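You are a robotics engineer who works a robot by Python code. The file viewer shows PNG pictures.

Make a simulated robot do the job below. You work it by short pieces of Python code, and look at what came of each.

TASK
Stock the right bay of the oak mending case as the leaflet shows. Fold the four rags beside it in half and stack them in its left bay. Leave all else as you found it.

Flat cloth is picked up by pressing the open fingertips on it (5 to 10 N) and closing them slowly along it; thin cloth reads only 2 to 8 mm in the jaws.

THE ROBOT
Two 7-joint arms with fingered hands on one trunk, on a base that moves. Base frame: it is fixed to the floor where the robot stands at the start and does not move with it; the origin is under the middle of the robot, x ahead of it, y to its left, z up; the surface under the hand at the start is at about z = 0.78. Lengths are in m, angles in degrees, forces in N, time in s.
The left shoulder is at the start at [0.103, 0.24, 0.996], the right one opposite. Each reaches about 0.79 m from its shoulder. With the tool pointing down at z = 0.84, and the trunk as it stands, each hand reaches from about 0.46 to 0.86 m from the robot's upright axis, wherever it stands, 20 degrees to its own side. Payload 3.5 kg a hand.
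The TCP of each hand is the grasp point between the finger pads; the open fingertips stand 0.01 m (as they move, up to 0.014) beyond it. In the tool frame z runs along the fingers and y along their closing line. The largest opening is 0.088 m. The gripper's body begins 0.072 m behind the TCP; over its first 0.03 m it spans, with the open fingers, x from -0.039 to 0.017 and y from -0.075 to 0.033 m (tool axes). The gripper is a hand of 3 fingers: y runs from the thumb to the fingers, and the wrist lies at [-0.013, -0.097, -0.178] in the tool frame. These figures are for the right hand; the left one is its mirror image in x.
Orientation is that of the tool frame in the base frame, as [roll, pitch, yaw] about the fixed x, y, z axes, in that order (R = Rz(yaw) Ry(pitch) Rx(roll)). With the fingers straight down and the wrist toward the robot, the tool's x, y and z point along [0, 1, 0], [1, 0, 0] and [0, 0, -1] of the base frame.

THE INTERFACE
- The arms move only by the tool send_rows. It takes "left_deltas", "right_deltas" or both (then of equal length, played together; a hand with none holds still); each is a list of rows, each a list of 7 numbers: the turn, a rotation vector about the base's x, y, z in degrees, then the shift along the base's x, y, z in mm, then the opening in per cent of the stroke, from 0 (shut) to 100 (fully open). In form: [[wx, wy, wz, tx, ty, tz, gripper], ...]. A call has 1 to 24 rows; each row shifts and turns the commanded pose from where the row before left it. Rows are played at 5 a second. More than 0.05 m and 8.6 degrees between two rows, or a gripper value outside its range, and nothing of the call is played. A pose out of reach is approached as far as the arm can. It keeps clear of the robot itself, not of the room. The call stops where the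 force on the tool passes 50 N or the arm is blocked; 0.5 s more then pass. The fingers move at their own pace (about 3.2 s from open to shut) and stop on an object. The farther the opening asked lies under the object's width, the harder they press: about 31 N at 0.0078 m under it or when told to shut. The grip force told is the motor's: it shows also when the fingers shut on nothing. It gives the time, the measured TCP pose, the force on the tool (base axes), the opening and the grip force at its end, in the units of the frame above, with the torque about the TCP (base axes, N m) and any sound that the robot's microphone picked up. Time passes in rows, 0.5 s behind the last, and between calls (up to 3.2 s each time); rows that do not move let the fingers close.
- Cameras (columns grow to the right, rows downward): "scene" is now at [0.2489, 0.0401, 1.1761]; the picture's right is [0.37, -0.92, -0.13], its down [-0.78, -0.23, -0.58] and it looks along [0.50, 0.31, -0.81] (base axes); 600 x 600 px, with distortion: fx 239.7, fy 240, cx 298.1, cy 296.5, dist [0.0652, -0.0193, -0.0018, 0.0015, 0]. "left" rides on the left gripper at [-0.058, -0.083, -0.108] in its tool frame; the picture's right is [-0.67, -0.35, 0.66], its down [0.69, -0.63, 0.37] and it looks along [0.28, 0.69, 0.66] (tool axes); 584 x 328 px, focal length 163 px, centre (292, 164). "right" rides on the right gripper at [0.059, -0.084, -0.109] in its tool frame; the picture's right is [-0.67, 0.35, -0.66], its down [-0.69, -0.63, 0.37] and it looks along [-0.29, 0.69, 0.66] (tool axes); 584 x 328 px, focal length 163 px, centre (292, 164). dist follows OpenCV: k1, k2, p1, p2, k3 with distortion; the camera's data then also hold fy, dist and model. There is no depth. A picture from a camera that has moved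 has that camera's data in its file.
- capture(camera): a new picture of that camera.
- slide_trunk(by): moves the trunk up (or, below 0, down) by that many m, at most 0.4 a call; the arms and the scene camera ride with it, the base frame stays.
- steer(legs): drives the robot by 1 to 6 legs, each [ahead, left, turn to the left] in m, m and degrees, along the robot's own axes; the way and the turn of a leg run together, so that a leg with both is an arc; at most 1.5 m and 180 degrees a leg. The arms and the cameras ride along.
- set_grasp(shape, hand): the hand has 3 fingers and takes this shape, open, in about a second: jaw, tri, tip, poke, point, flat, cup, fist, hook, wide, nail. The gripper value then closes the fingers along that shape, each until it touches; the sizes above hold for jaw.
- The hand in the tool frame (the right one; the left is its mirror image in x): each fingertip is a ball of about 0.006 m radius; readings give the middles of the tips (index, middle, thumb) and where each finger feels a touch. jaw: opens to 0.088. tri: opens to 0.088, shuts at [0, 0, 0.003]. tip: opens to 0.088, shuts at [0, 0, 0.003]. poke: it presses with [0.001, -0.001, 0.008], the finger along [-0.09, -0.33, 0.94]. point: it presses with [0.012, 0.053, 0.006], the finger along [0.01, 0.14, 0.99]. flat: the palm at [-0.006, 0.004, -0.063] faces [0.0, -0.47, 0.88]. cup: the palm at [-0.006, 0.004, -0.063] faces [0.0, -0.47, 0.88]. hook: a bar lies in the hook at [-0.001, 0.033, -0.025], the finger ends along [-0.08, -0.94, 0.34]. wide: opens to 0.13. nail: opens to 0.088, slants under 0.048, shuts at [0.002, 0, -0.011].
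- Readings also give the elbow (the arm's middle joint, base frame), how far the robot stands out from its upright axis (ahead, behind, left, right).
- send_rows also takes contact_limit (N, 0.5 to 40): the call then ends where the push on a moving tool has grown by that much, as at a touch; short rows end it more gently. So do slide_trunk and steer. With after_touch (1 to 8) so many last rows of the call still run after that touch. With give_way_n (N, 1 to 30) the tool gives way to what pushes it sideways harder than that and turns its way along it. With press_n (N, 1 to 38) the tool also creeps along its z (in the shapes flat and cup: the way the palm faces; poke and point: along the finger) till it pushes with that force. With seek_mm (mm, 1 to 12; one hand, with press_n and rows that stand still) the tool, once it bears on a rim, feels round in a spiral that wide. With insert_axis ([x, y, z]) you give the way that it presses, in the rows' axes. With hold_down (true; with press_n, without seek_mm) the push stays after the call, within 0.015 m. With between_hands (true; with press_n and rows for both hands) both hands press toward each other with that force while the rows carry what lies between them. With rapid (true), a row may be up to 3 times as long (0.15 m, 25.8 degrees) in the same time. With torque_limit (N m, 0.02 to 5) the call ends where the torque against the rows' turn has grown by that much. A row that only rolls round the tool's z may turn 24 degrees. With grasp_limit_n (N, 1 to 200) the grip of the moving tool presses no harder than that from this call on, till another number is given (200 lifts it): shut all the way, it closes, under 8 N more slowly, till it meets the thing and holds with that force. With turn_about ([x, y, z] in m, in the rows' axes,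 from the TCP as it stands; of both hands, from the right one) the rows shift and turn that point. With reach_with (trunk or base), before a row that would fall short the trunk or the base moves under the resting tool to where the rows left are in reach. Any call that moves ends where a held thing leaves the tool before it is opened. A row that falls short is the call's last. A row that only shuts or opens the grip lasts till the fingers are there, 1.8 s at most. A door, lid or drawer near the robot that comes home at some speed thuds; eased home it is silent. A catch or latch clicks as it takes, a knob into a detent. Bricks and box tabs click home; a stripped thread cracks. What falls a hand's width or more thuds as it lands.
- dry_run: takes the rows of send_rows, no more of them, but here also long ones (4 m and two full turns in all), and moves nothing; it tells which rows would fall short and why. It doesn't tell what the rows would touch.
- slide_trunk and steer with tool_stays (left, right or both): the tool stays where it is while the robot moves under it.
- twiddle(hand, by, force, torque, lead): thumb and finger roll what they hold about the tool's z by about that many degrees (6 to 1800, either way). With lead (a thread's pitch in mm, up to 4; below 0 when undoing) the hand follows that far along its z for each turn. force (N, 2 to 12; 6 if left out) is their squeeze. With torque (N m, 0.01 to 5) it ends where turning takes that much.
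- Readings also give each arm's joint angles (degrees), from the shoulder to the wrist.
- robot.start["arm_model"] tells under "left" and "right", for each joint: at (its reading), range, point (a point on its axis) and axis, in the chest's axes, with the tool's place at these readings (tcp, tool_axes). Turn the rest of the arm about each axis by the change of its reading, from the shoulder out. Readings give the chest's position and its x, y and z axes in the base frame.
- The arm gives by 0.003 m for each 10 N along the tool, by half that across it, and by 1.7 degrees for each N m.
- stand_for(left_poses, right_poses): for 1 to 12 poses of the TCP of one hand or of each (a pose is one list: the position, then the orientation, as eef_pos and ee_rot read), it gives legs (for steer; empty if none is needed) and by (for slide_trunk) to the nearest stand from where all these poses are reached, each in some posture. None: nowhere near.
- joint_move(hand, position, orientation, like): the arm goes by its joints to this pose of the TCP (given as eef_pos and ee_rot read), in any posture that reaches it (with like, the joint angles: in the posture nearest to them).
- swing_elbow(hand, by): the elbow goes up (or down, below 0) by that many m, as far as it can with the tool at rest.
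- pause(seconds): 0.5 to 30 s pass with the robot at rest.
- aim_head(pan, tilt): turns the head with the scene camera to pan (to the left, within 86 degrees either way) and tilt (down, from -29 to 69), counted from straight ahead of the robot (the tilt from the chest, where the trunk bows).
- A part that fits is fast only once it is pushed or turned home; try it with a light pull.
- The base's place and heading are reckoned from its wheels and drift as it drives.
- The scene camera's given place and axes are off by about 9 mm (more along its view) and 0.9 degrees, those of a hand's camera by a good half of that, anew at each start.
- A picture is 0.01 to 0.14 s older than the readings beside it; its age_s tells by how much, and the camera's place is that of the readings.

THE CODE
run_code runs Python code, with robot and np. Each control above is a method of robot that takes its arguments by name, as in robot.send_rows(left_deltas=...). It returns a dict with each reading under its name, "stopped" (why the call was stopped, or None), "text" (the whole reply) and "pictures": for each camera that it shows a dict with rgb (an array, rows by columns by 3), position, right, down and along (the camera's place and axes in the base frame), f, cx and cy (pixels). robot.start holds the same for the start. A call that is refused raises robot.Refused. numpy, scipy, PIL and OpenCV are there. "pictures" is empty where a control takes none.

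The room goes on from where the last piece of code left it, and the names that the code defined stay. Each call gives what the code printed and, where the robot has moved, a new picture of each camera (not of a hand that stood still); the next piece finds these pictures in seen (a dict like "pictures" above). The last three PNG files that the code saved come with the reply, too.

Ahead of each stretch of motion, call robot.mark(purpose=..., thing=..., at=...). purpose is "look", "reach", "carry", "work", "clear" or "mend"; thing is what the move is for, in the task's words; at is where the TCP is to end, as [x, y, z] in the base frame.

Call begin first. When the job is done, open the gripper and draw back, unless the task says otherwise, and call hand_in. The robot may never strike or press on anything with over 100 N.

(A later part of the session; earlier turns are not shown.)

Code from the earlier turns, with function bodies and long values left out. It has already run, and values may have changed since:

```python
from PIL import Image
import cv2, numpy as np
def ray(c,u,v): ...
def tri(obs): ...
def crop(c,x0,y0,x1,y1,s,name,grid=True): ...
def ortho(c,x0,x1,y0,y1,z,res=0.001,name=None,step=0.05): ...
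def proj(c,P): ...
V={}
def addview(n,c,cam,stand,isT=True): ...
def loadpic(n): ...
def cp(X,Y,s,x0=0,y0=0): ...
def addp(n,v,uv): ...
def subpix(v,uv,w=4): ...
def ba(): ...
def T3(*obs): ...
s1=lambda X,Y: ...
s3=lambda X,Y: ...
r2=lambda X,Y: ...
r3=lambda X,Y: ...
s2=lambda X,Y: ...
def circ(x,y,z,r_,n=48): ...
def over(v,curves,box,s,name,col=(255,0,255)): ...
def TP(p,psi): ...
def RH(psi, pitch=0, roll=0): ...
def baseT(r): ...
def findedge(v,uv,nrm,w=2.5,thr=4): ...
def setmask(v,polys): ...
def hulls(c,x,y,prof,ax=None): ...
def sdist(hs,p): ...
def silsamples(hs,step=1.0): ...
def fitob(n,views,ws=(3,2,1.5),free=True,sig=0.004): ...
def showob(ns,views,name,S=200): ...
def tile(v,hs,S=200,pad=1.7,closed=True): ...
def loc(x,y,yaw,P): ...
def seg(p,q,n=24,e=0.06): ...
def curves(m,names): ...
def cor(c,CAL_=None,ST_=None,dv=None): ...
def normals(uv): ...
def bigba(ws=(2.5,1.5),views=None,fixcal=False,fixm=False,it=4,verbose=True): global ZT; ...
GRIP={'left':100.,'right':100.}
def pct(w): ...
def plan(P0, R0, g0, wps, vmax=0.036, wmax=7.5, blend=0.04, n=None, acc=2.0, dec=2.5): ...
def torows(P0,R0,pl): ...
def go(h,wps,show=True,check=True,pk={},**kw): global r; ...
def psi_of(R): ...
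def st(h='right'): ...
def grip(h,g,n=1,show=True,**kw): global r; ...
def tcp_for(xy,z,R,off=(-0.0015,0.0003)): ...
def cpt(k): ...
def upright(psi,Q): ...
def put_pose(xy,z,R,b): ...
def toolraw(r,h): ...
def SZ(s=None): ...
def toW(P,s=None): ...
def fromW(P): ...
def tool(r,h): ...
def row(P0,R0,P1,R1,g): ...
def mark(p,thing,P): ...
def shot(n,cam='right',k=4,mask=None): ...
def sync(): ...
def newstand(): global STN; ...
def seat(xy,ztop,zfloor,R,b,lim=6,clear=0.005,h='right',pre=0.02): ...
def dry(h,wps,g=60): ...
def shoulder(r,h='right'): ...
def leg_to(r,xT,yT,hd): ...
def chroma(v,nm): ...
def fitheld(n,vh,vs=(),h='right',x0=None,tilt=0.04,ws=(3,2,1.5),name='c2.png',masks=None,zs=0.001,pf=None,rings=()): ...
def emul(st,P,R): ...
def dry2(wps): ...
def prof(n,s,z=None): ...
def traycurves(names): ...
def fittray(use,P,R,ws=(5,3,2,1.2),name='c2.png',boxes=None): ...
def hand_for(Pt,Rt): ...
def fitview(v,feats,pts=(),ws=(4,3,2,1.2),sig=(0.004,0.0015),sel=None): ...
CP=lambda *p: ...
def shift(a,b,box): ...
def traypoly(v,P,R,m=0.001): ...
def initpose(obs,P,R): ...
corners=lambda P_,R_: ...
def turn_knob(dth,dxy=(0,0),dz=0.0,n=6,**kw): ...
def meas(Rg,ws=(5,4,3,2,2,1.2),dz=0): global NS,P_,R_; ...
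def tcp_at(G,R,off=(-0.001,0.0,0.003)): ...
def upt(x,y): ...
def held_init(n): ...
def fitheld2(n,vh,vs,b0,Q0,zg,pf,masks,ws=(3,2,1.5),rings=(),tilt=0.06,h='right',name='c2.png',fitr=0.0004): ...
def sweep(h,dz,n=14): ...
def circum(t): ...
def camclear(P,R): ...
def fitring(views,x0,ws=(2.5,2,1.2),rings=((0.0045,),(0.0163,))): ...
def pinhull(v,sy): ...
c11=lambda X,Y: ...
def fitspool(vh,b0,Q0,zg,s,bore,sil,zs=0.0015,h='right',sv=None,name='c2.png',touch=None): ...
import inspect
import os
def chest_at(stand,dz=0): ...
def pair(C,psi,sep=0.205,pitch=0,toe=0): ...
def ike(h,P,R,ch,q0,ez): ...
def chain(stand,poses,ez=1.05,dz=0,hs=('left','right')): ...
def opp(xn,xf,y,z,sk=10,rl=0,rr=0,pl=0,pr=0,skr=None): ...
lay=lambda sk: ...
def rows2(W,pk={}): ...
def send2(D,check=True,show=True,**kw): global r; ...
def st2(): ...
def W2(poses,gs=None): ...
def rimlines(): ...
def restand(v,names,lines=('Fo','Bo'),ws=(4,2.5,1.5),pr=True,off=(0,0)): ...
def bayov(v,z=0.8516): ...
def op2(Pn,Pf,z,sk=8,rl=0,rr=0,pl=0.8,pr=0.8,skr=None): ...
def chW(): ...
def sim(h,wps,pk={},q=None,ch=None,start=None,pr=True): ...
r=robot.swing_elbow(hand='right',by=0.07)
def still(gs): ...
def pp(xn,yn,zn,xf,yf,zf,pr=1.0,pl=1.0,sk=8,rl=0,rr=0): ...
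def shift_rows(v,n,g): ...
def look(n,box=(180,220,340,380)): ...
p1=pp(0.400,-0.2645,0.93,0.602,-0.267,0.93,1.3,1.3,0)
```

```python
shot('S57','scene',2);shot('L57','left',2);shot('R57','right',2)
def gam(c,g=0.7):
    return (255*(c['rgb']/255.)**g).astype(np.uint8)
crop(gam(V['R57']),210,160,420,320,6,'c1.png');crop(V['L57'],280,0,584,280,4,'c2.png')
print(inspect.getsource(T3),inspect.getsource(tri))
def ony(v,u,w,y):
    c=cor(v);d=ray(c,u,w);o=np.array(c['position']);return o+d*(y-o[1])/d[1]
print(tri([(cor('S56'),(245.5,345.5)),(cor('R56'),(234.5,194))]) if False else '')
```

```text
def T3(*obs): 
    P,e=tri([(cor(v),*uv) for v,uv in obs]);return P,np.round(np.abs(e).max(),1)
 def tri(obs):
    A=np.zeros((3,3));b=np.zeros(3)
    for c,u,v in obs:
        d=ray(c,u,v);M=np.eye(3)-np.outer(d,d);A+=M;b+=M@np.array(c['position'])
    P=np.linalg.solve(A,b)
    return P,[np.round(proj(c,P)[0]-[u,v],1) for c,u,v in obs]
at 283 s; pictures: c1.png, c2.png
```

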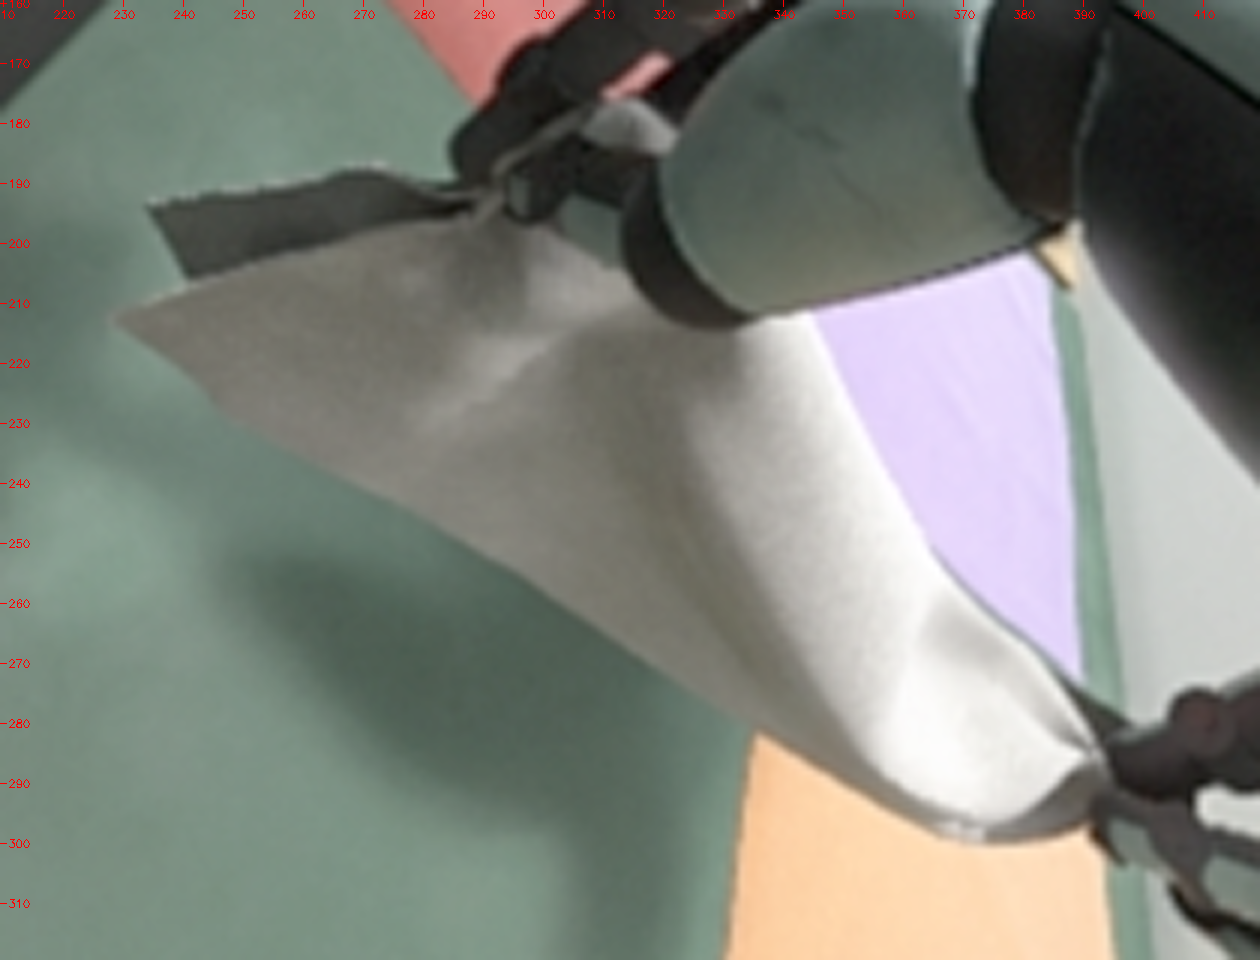

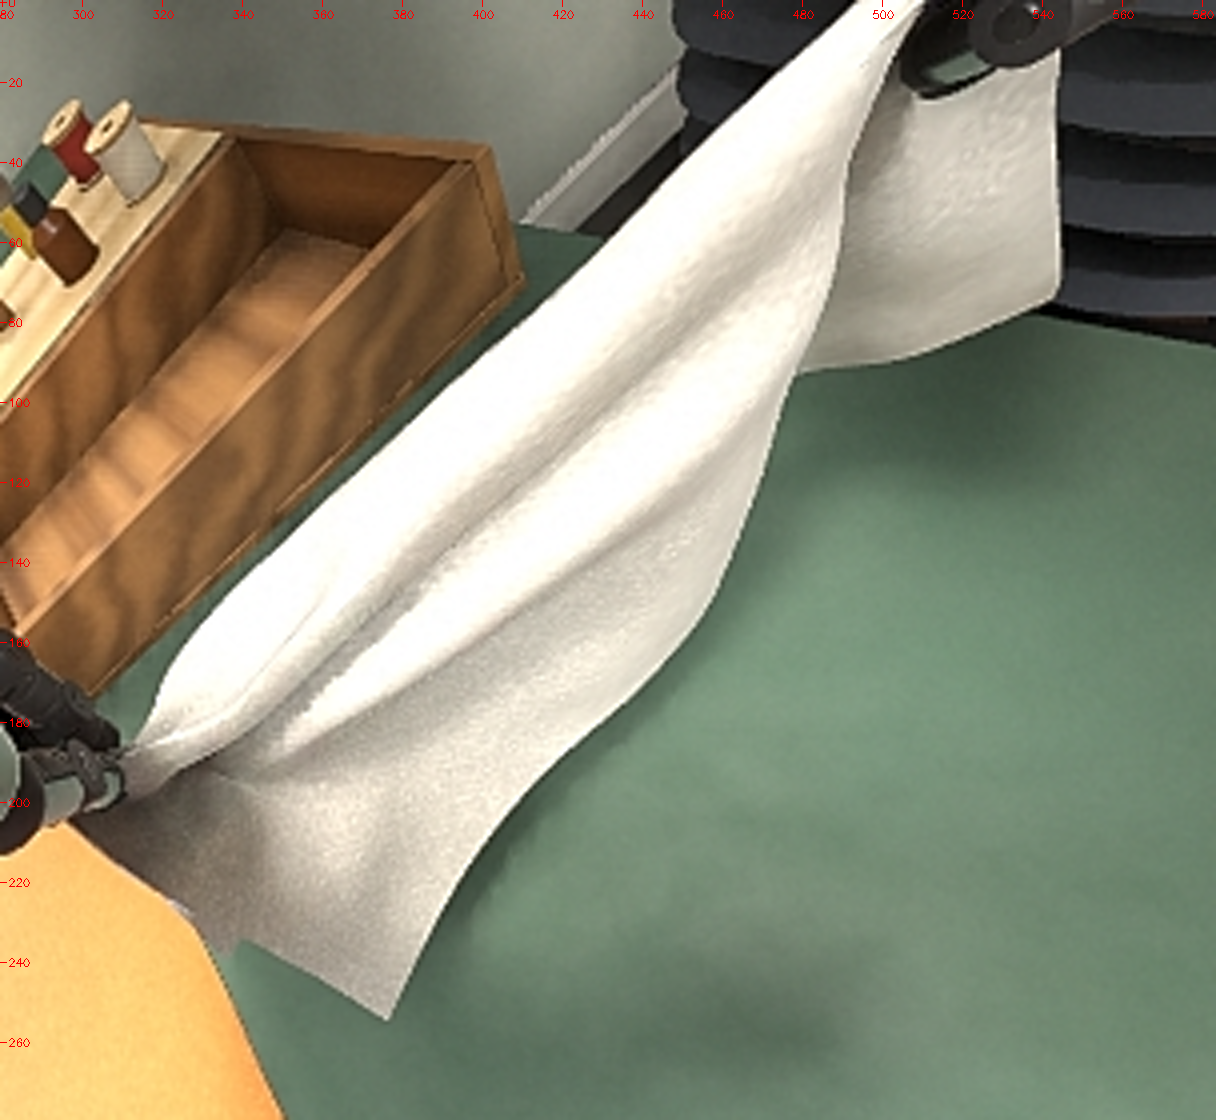

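```python
print('nearL',T3(('S56',(245.5,345.5)),('R57',(234.5,194)),('L57',(544,73))))
print('nearR',T3(('S56',(254.5,341)),('R57',(228,213))))
print('farL',T3(('S56',(230.5,260)),('L57',(377,254))))
for y in(-0.24,-0.25,-0.26,-0.27,-0.28): print(y,ony('L57',377,254,y).round(3),ony('L57',335,238,y).round(3),ony('L57',455,152,y).round(3))
print(r['time'])
```

```text
nearL (array([ 0.3783, -0.2543,  0.8318]), np.float64(4.5))
nearR (array([ 0.3864, -0.2761,  0.8323]), np.float64(1.1))
farL (array([ 0.6008, -0.2088,  0.8272]), np.float64(1.5))
-0.24 [ 0.652 -0.24   0.625] [ 0.626 -0.24   0.848] [ 0.474 -0.24   0.841]
-0.25 [ 0.668 -0.25   0.563] [ 0.638 -0.25   0.818] [ 0.463 -0.25   0.811]
-0.26 [ 0.684 -0.26   0.5  ] [ 0.651 -0.26   0.789] [ 0.453 -0.26   0.78 ]
-0.27 [ 0.7   -0.27   0.438] [ 0.663 -0.27   0.76 ] [ 0.443 -0.27   0.75 ]
-0.28 [ 0.716 -0.28   0.375] [ 0.675 -0.28   0.731] [ 0.432 -0.28   0.72 ]
277.4
at 283 s; pictures: none, as the robot has not moved
```

```python
def laypath(zs,xn=0.421,xf=0.623,ye=-0.535,L=0.097,prr=-10,pll=4):
    ze=zs+0.016
    return [pp(xn-0.004,-0.385,zs+0.17,xf-0.004,-0.385,zs+0.17,-2,1,0),
            pp(xn,ye+0.103,zs+L+0.018,xf,ye+0.103,zs+L+0.018,-4,1,0),
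            pp(xn,ye+0.097,zs+L,xf,ye+0.097,zs+L,-5,1,0),
            pp(xn,ye,ze,xf,ye,ze,prr,pll,0)]
LP=laypath(0.788)
LP=[LP[0],pp(0.421,-0.428,0.945,0.623,-0.428,0.945,-3,1,0),LP[2],LP[3]]
W=W2(LP,0)
_=sim('right',W['right'],dict(vmax=0.02,blend=0.02));_=sim('left',W['left'],dict(vmax=0.02,blend=0.02))
D=rows2(W,dict(vmax=0.02,blend=0.02));print(len(D['left_deltas']));print(robot.dry_run(**D)['text'])
```

```text
r [ 0.404 -0.288  0.934] [ 80.  21. -64. 108.  99. -75.  17.] elb [ 0.371 -0.666  1.063] wr [ 0.417 -0.387  1.111] 0.0000
r [ 0.412 -0.345  0.948] [ 80.  31. -62. 113. 106. -77.  14.] elb [ 0.359 -0.714  1.076] wr [ 0.424 -0.439  1.128] 0.0000
r [ 0.419 -0.401  0.953] [ 77.  40. -59. 116. 113. -80.   8.] elb [ 0.337 -0.758  1.084] wr [ 0.431 -0.491  1.135] 0.0000
r [ 0.421 -0.433  0.914] [ 71.  43. -60. 116. 110. -80.   3.] elb [ 0.317 -0.777  1.063] wr [ 0.434 -0.517  1.098] 0.0000
r [ 0.421 -0.461  0.866] [ 65.  45. -61. 115. 106. -79.  -3.] elb [ 0.297 -0.79   1.039] wr [ 0.434 -0.538  1.053] 0.0000
r [ 0.421 -0.506  0.828] [ 60.  49. -62. 113. 104. -78. -11.] elb [ 0.269 -0.811  1.027] wr [ 0.434 -0.576  1.018] 0.0000
r [ 0.421 -0.535  0.804] [ 56.  52. -61. 112. 103. -77. -16.] elb [ 0.252 -0.821  1.021] wr [ 0.434 -0.6    0.996] 0.0000
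r [ 0.421 -0.535  0.804] [ 56.  52. -61. 112. 103. -77. -16.] elb [ 0.252 -0.821  1.021] wr [ 0.434 -0.6    0.996] 0.0000
l [ 0.606 -0.289  0.933] [  50.   44.  -19.   94.  116. -105.   -5.] elb [ 0.421 -0.014  0.996] wr [ 0.62  -0.189  1.109] 0.0000
l [ 0.614 -0.346  0.948] [  58.   38.  -23.   90.  112. -105.   -1.] elb [ 0.444 -0.058  1.006] wr [ 0.627 -0.246  1.124] 0.0000
l [ 0.621 -0.402  0.953] [  64.   31.  -26.   83.  107. -103.   -0.] elb [ 0.458 -0.105  1.015] wr [ 0.633 -0.302  1.129] 0.0000
l [ 0.623 -0.433  0.914] [ 63.  25. -28.  77. 100. -98.  -5.] elb [ 0.451 -0.132  0.999] wr [ 0.636 -0.333  1.09 ] 0.0000
l [ 0.623 -0.461  0.866] [ 61.  19. -29.  70.  93. -91. -13.] elb [ 0.44  -0.157  0.981] wr [ 0.636 -0.359  1.041] 0.0000
l [ 0.623 -0.506  0.828] [ 63.  11. -30.  58.  87. -82. -21.] elb [ 0.432 -0.198  0.979] wr [ 0.636 -0.4    1.   ] 0.0000
l [ 0.623 -0.535  0.804] [ 66.   6. -30.  47.  85. -75. -29.] elb [ 0.427 -0.229  0.986] wr [ 0.636 -0.426  0.975] 0.0000
l [ 0.623 -0.535  0.804] [ 66.   6. -30.  47.  85. -75. -29.] elb [ 0.427 -0.229  0.986] wr [ 0.636 -0.426  0.975] 0.0000
20
every row is in reach
left fingertips at the last pose, as now bent (base frame): [[0.775, -0.269, 0.799], [0.787, -0.258, 0.801], [0.775, -0.257, 0.801]]
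right fingertips at the last pose, as now bent (base frame): [[0.584, -0.336, 0.801], [0.6, -0.323, 0.799], [0.593, -0.332, 0.805]]
at 286 s; pictures: scene
```

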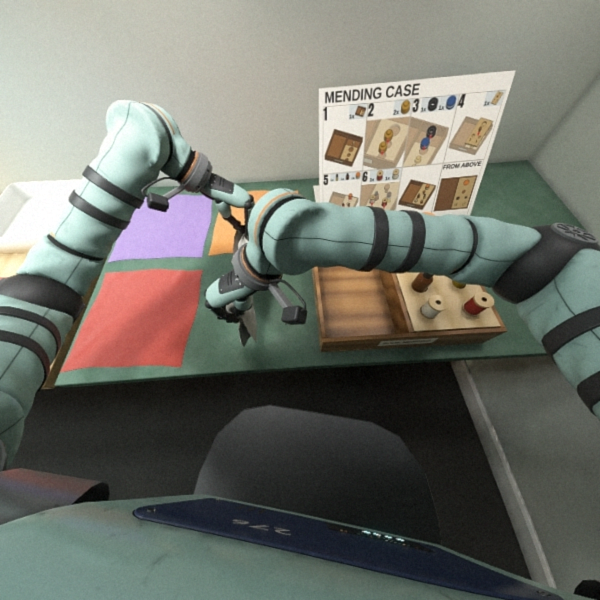

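```python
mark('carry','white rag',[0.421,-0.535,0.804])
send2(D)
print(r['left_fingertips'],r['right_fingertips'])
def look2(n,box=(280,190,440,370)):
    shot('S%d'%n,'scene');shot('L%d'%n,'left');shot('R%d'%n,'right')
    crop(V['S%d'%n],*box,6,'c1.png');crop(gam(V['R%d'%n]),150,40,450,328,4,'c2.png');crop(V['L%d'%n],200,0,584,328,3,'c3.png')
look2(58)
```

```text
l P [ 0.6226 -0.5371  0.8042] psi -89.6 z [ 0.    -0.066 -0.998] F [-1.  -1.4  3. ] w 0.0 gf 31.0 q [ 65.   6. -30.  49.  84. -76. -27.] elb [ 0.425 -0.228  0.984]
r P [ 0.4207 -0.5357  0.803 ] psi 90.1 z [ 0.002 -0.174 -0.985] F [ 0.6 -1.4  1.9] w 0.0003 gf 30.7 q [ 56.  52. -61. 112. 103. -78. -16.] elb [ 0.25  -0.821  1.02 ]
t 291.4 stop None trunk [-0.216, 0.238] base [  0.0616  -0.3484 -12.    ]
  >> left joints allow a turn about the tool's z of: [20.0, -110.0]
  >> right joints allow a turn about the tool's z of: [150.0, -230.0]
[[-0.0064, 0.0059, 0.0052], [0.0087, 0.0006, 0.0032], [-0.0019, -0.0037, 0.0021]] [[0.0058, 0.003, 0.0021], [-0.0134, 0.0087, 0.0028], [-0.0038, 0.0028, -0.0023]]
at 291 s; pictures: scene, right, left, c1.png, c2.png, c3.png
```

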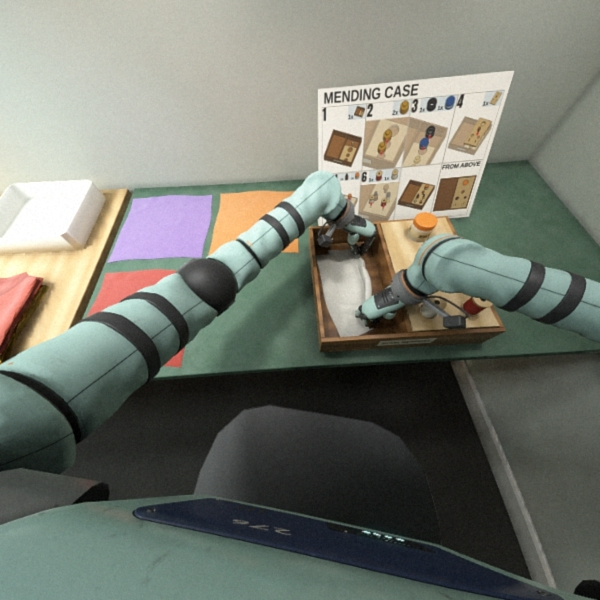

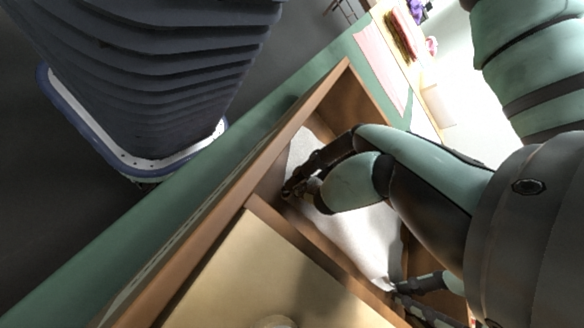

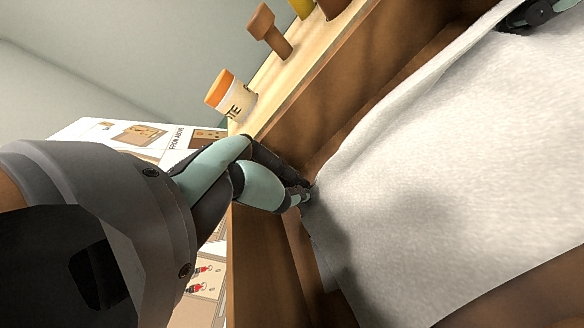

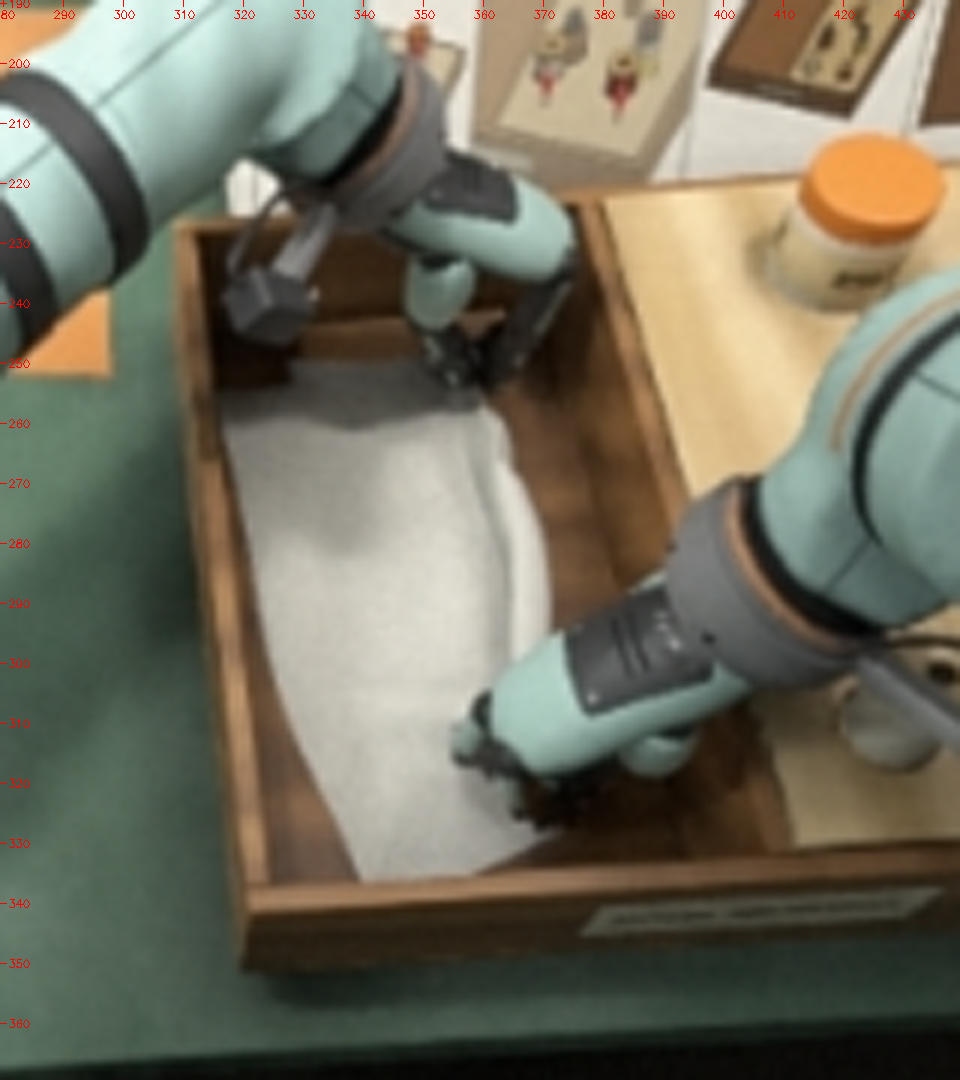

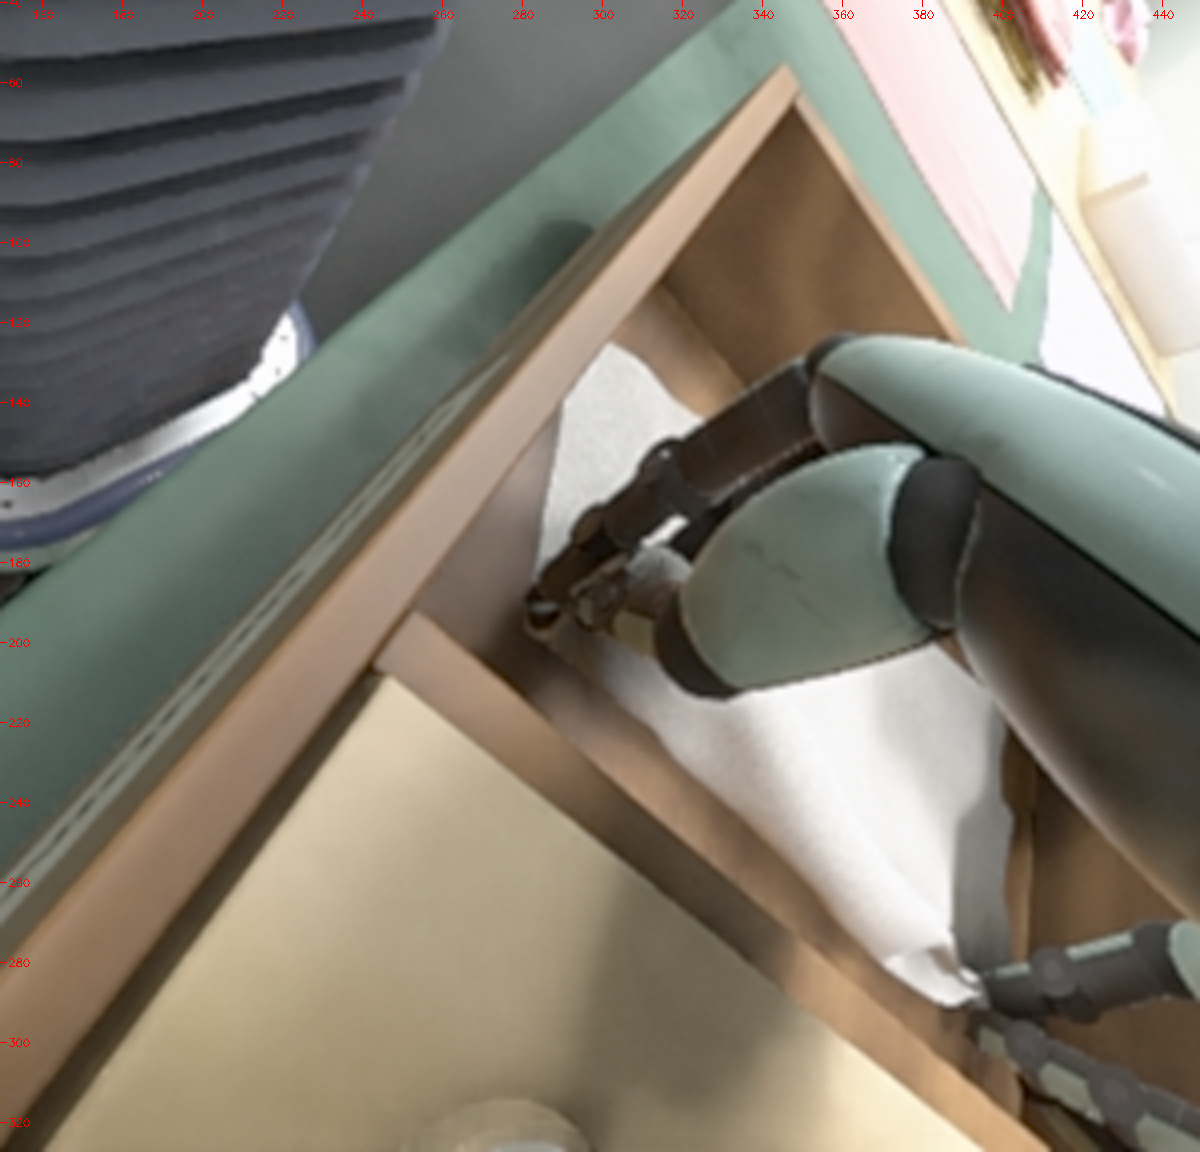

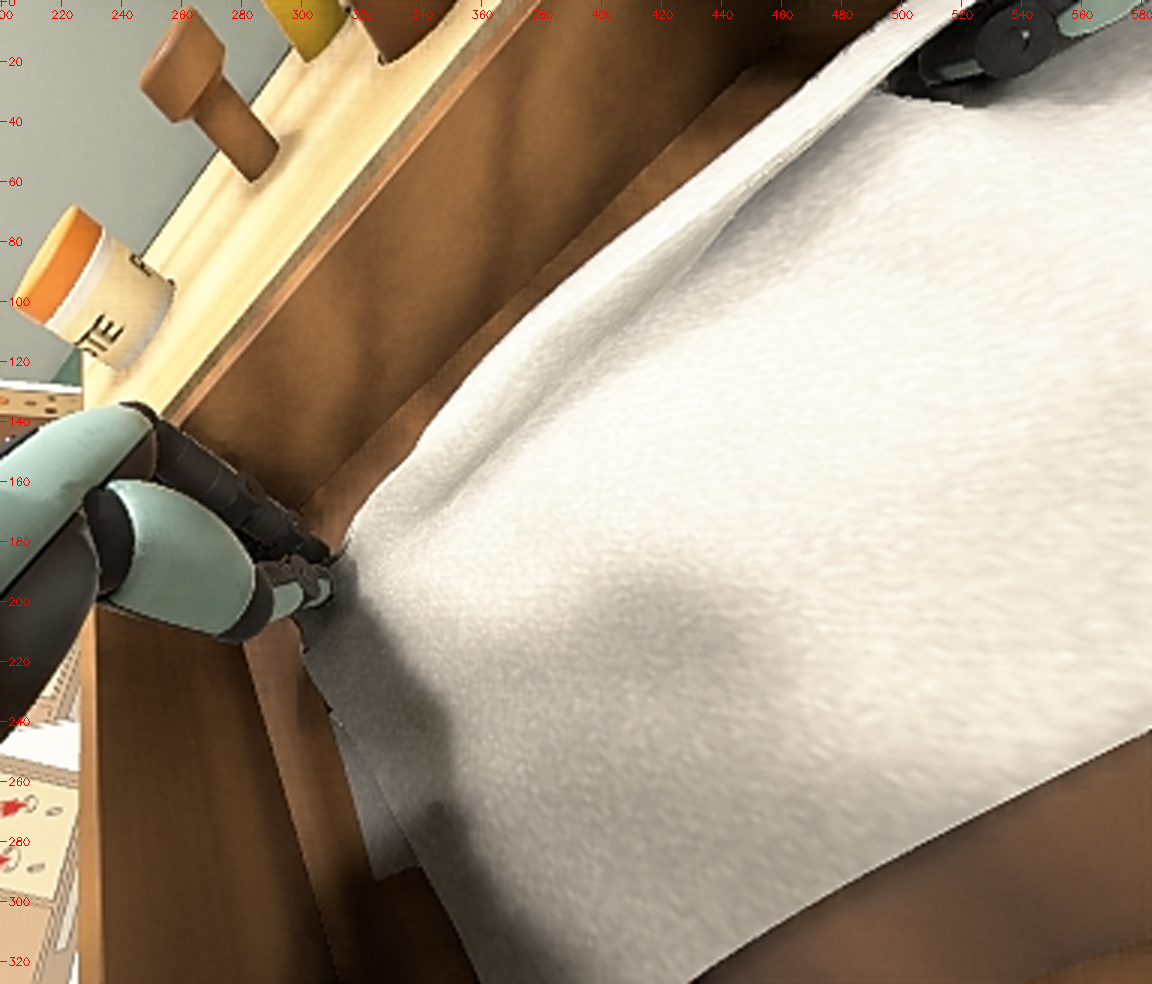

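```python
ortho(cor('S58'),0.36,0.68,-0.60,-0.40,0.791,0.0003,'c1.png',step=0.02)
ortho(cor('L58'),0.36,0.68,-0.60,-0.40,0.791,0.0003,'c2.png',step=0.02)
ortho(cor('R58'),0.36,0.68,-0.60,-0.40,0.791,0.0003,'c3.png',step=0.02)
a=np.hstack([np.array(Image.open('c%d.png'%i)) for i in(1,2,3)]);Image.fromarray(a).save('c4.png')
for i in(1,2,3): os.remove('c%d.png'%i)
```

```text
at 291 s; pictures: none, as the robot has not moved
```

```python
def ortho3(n,z=0.791,cams='SLR',box=(0.36,0.68,-0.60,-0.40),res=0.0004,name='c1.png'):
    ims=[]
    for k in cams:
        ortho(cor(k+str(n)),*box,z,res,'tmp.jpg',step=0.02);ims.append(np.array(Image.open('tmp.jpg')))
    Image.fromarray(np.hstack(ims)).save(name)
ortho3(58)
```

```text
at 291 s; pictures: c1.png
```

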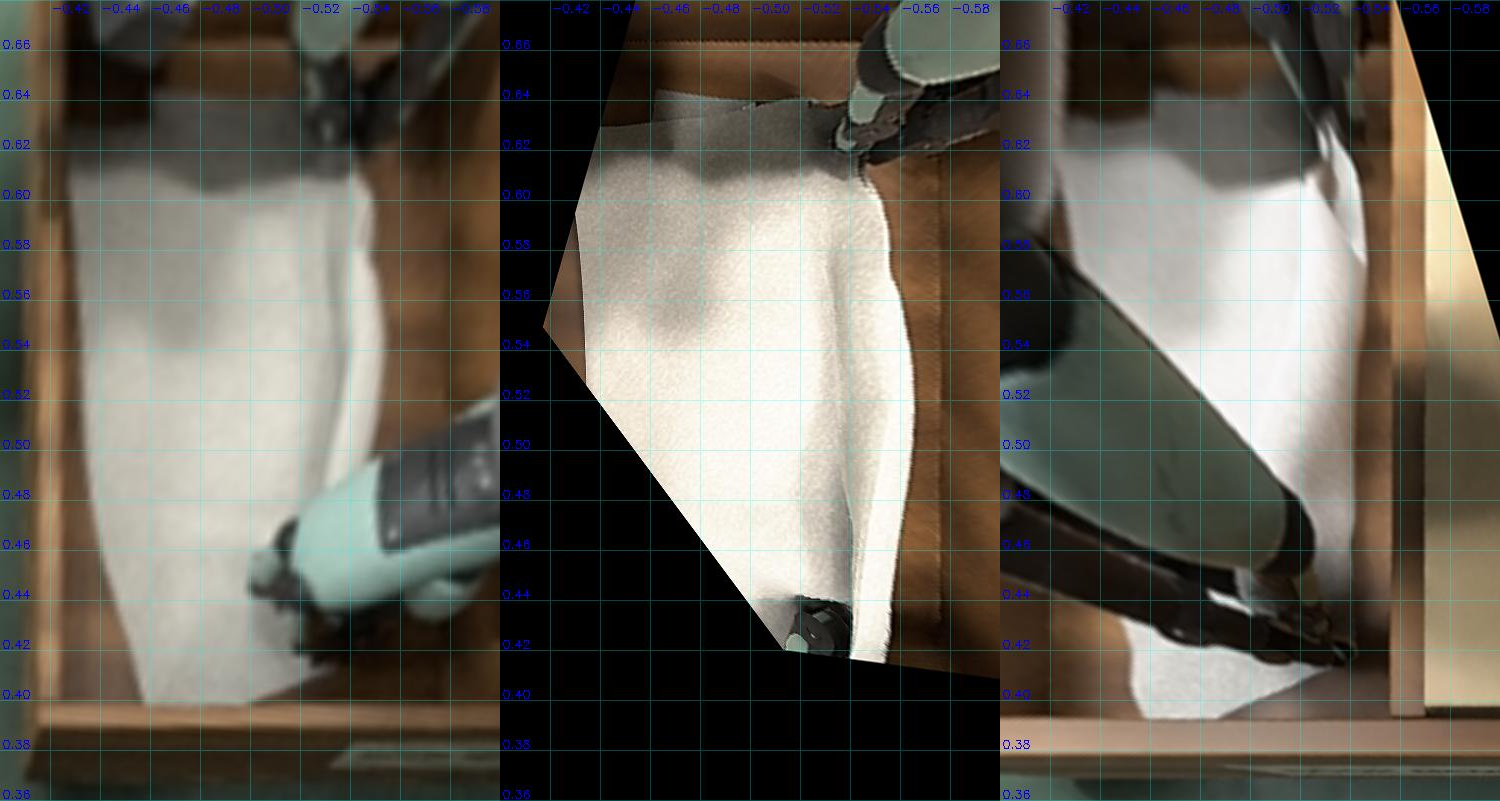

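```python
mark('clear','white rag',[0.421,-0.54,0.92])
p1=pp(0.421,-0.549,0.815,0.623,-0.550,0.815,-22,15,0)
p2=pp(0.421,-0.552,0.85,0.623,-0.553,0.85,-20,13,0)
p3=pp(0.421,-0.53,0.925,0.623,-0.53,0.925,-8,4,0)
D1=rows2(W2([p1,p2,p3],[20,24,45]),dict(vmax=0.016,wmax=3.5,blend=0.01))
D={k:[[0,0,0,0,0,0,18.]]+[x[:6]+[max(x[6],18.)] for x in v] for k,v in D1.items()}
print(len(D['left_deltas']))
send2(D)
shot('S59','scene');shot('L59','left');shot('R59','right');ortho3(59)
```

```text
14
l P [ 0.6232 -0.5287  0.9245] psi -90.2 z [-0.002 -0.075 -0.997] F [-0.2 -0.5 -0.3] w 0.0387 gf 0.1 q [ 71.  13. -28.  63.  93. -91.  -9.] elb [ 0.452 -0.207  1.02 ]
r P [ 0.4209 -0.5296  0.9249] psi 90.0 z [-0.003 -0.139 -0.99 ] F [ 0.8 -1.2  1. ] w 0.0384 gf 0.0 q [ 69.  58. -56. 120. 120. -83.  -7.] elb [ 0.268 -0.835  1.094]
t 296.0 stop None trunk [-0.216, 0.238] base [  0.0616  -0.3484 -12.    ]
  >> left joints allow a turn about the tool's z of: [30.0, -130.0]
  >> right joints allow a turn about the tool's z of: [110.0, -80.0]
at 296 s; pictures: scene, right, left, c1.png
```

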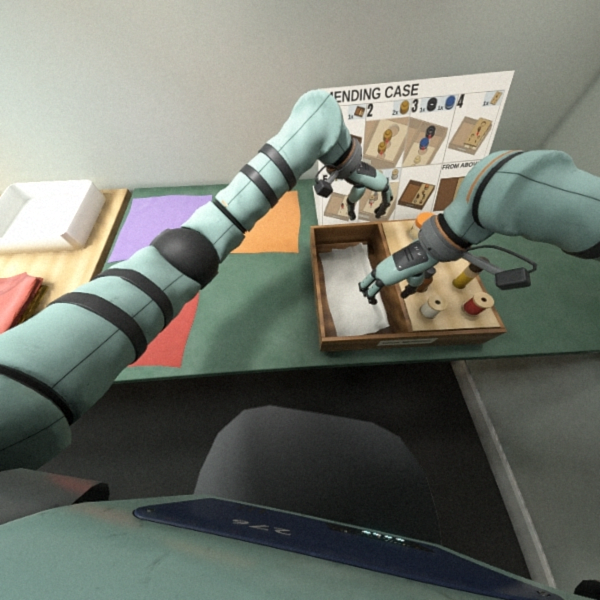

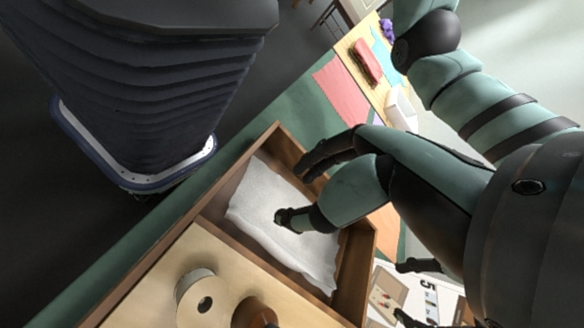

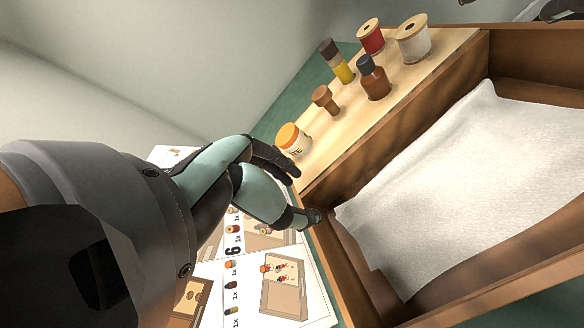

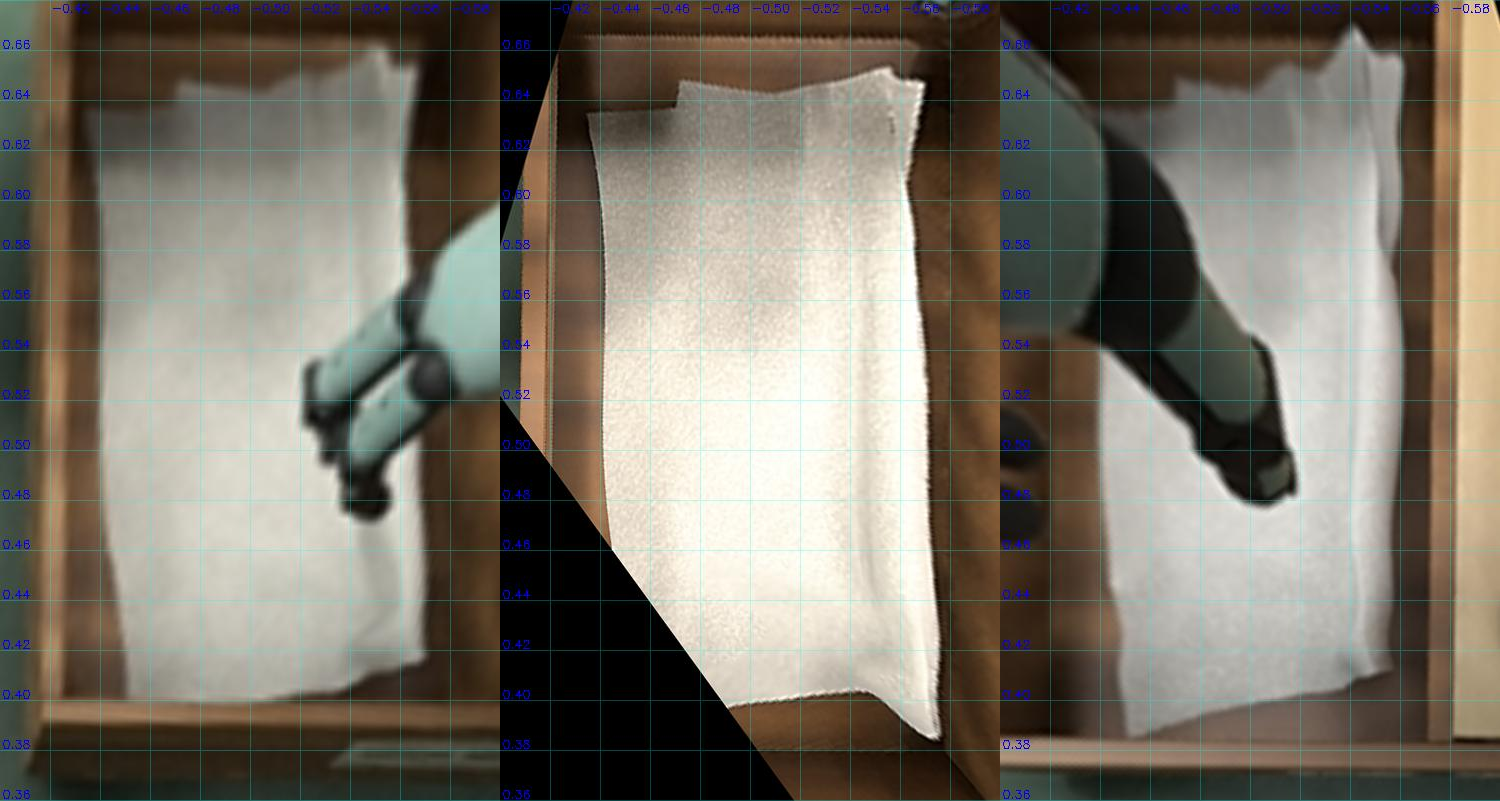

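```python
shot('R59','right',8);shot('L59','left',8);shot('S59','scene',8)
crop(gam(V['R59'],0.8),205,140,355,310,7,'c1.png');crop(gam(V['L59'],0.9),315,60,584,320,4,'c2.png');crop(gam(V['S59'],0.9),305,225,405,350,9,'c3.png')
```

```text
at 296 s; pictures: c1.png, c2.png, c3.png
```

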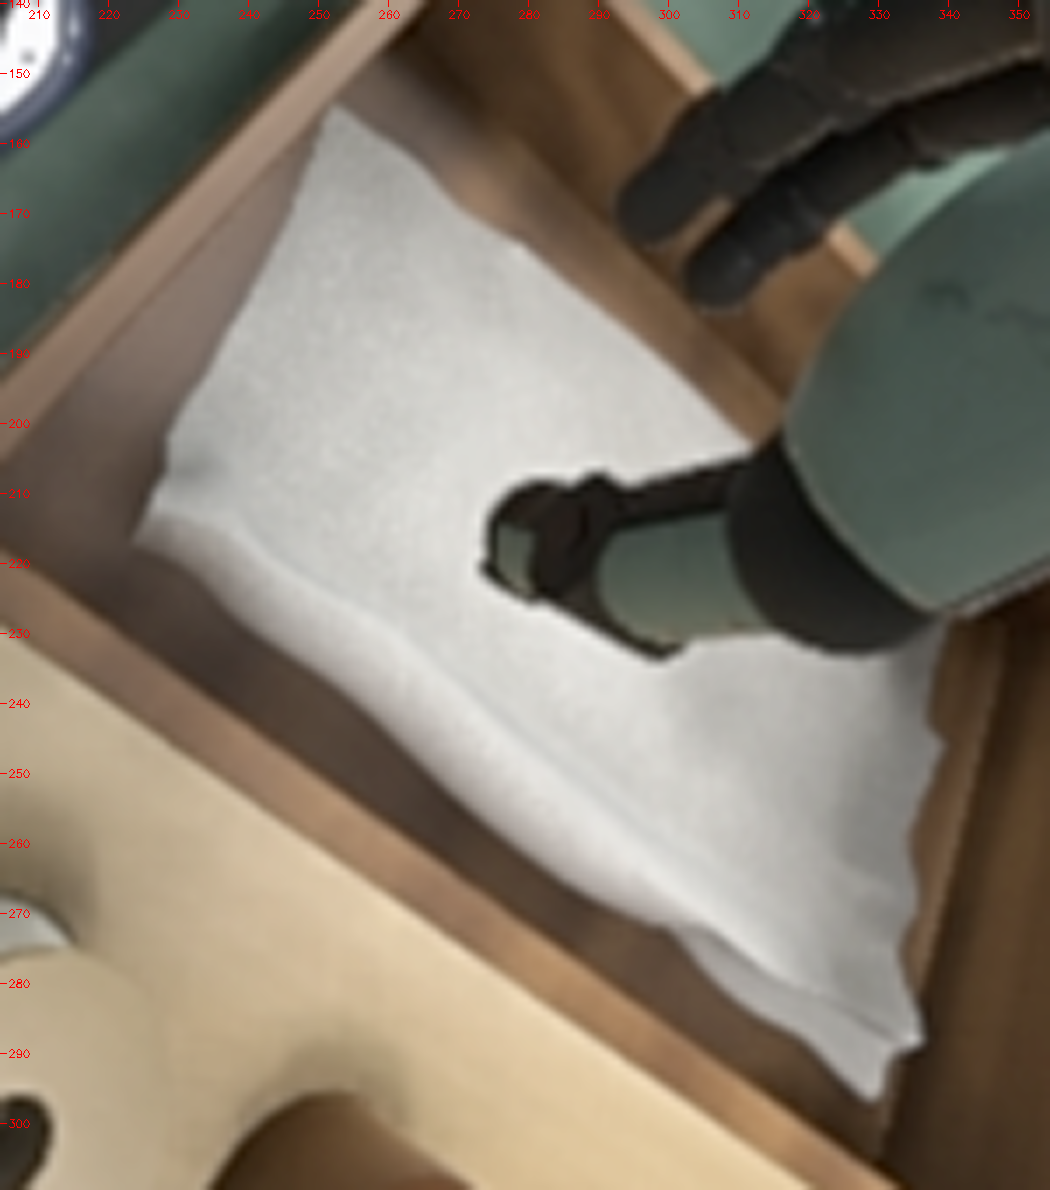

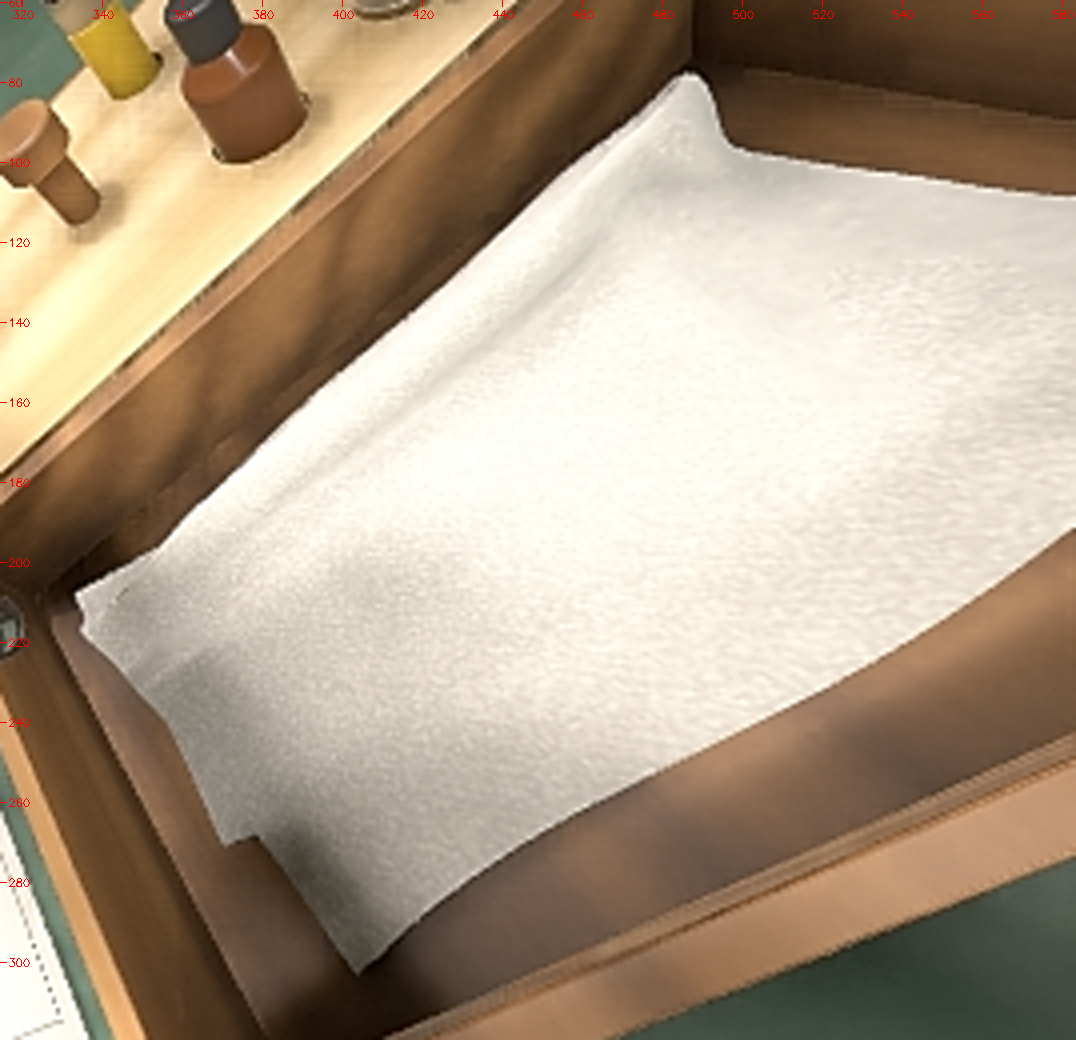

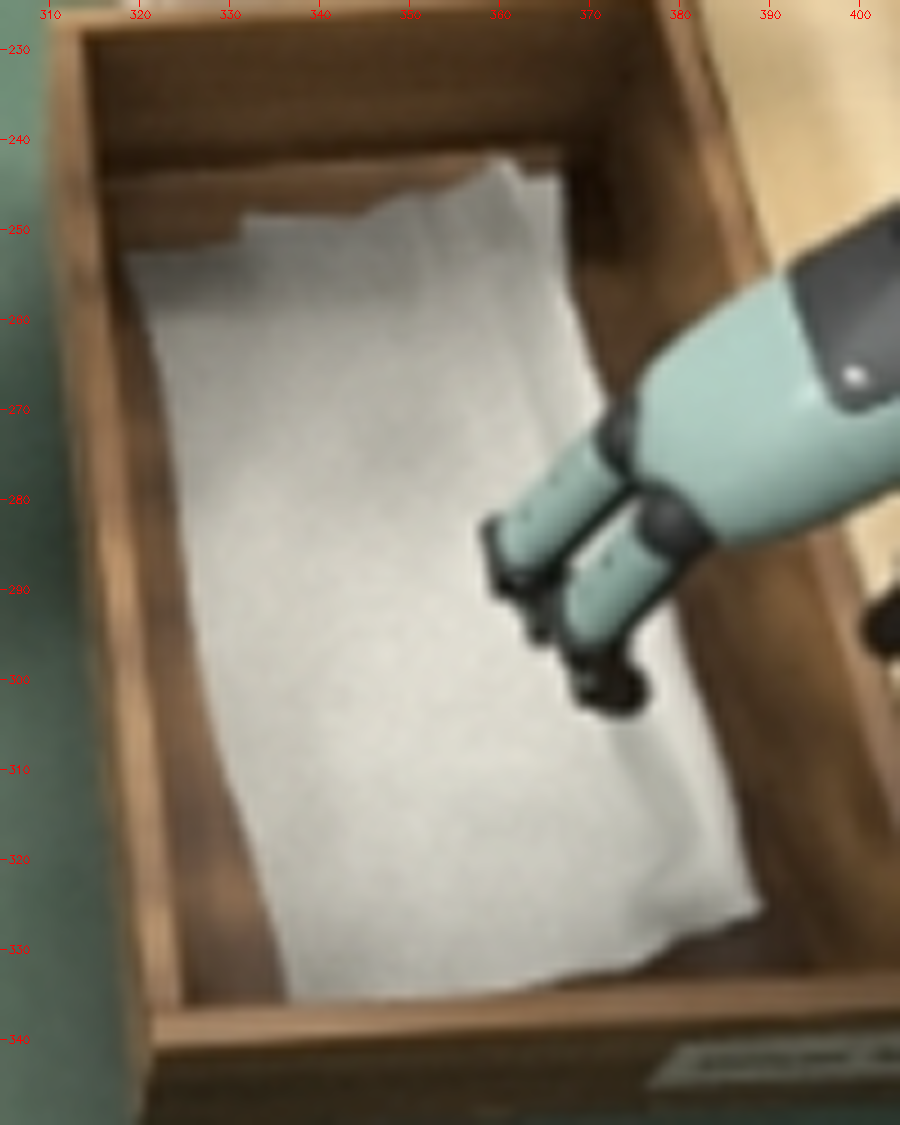

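```python
print(T3(('R59',(336,288)),('L59',(335.5,215)),('S59',(360,242))),T3(('R59',(330,296.5)),('L59',(333.5,208)),('S59',(366.5,244))),T3(('R59',(224,217)),('L59',(488,78)),('S59',(389,325))))
print(T3(('L59',(404,302.5)),('S59',(318,253))),T3(('L59',(370.5,270.5)),('S59',(331.5,248.5)),('R59',(339,245))))
mark('mend','white rag',[0.622,-0.517,0.805])
Rl=RH(-90,-8)
go('left',[(np.array([0.622,-0.496,0.84]),Rl,None),(np.array([0.622,-0.496,0.807]),Rl,None)],pk=dict(vmax=0.022,blend=0.02),show=False)
g=GRIP['left']
r=robot.send_rows(left_deltas=[[0,0,0,0,0,0,g]]*4+shift_rows([0,-0.021,0],5,g),press_n=4);st2()
shot('S60','scene');shot('L60','left');shot('R60','right');ortho3(60)
```

```text
(array([ 0.6436, -0.5455,  0.8114]), np.float64(1.0)) (array([ 0.6423, -0.5616,  0.8042]), np.float64(0.1)) (array([ 0.4064, -0.559 ,  0.8187]), np.float64(3.9))
(array([ 0.6339, -0.4341,  0.7924]), np.float64(1.1)) (array([ 0.6463, -0.471 ,  0.7922]), np.float64(1.2))
l P [ 0.6219 -0.5165  0.8024] psi -90.0 z [-0.     0.141 -0.99 ] F [0.8 0.9 4.7] w 0.0391 gf 0.1 q [ 69.   6. -35.  46.  83. -84. -18.] elb [ 0.434 -0.237  1.004]
r P [ 0.4207 -0.5296  0.925 ] psi 90.0 z [-0.003 -0.141 -0.99 ] F [ 0.8 -1.2  1. ] w 0.0384 gf 0.1 q [ 69.  58. -56. 120. 120. -83.  -7.] elb [ 0.268 -0.835  1.094]
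t 300.3 stop None trunk [-0.216, 0.238] base [  0.0616  -0.3484 -12.    ]
  >> left joints allow a turn about the tool's z of: [10.0, -110.0]
at 300 s; pictures: scene, left, c1.png
```

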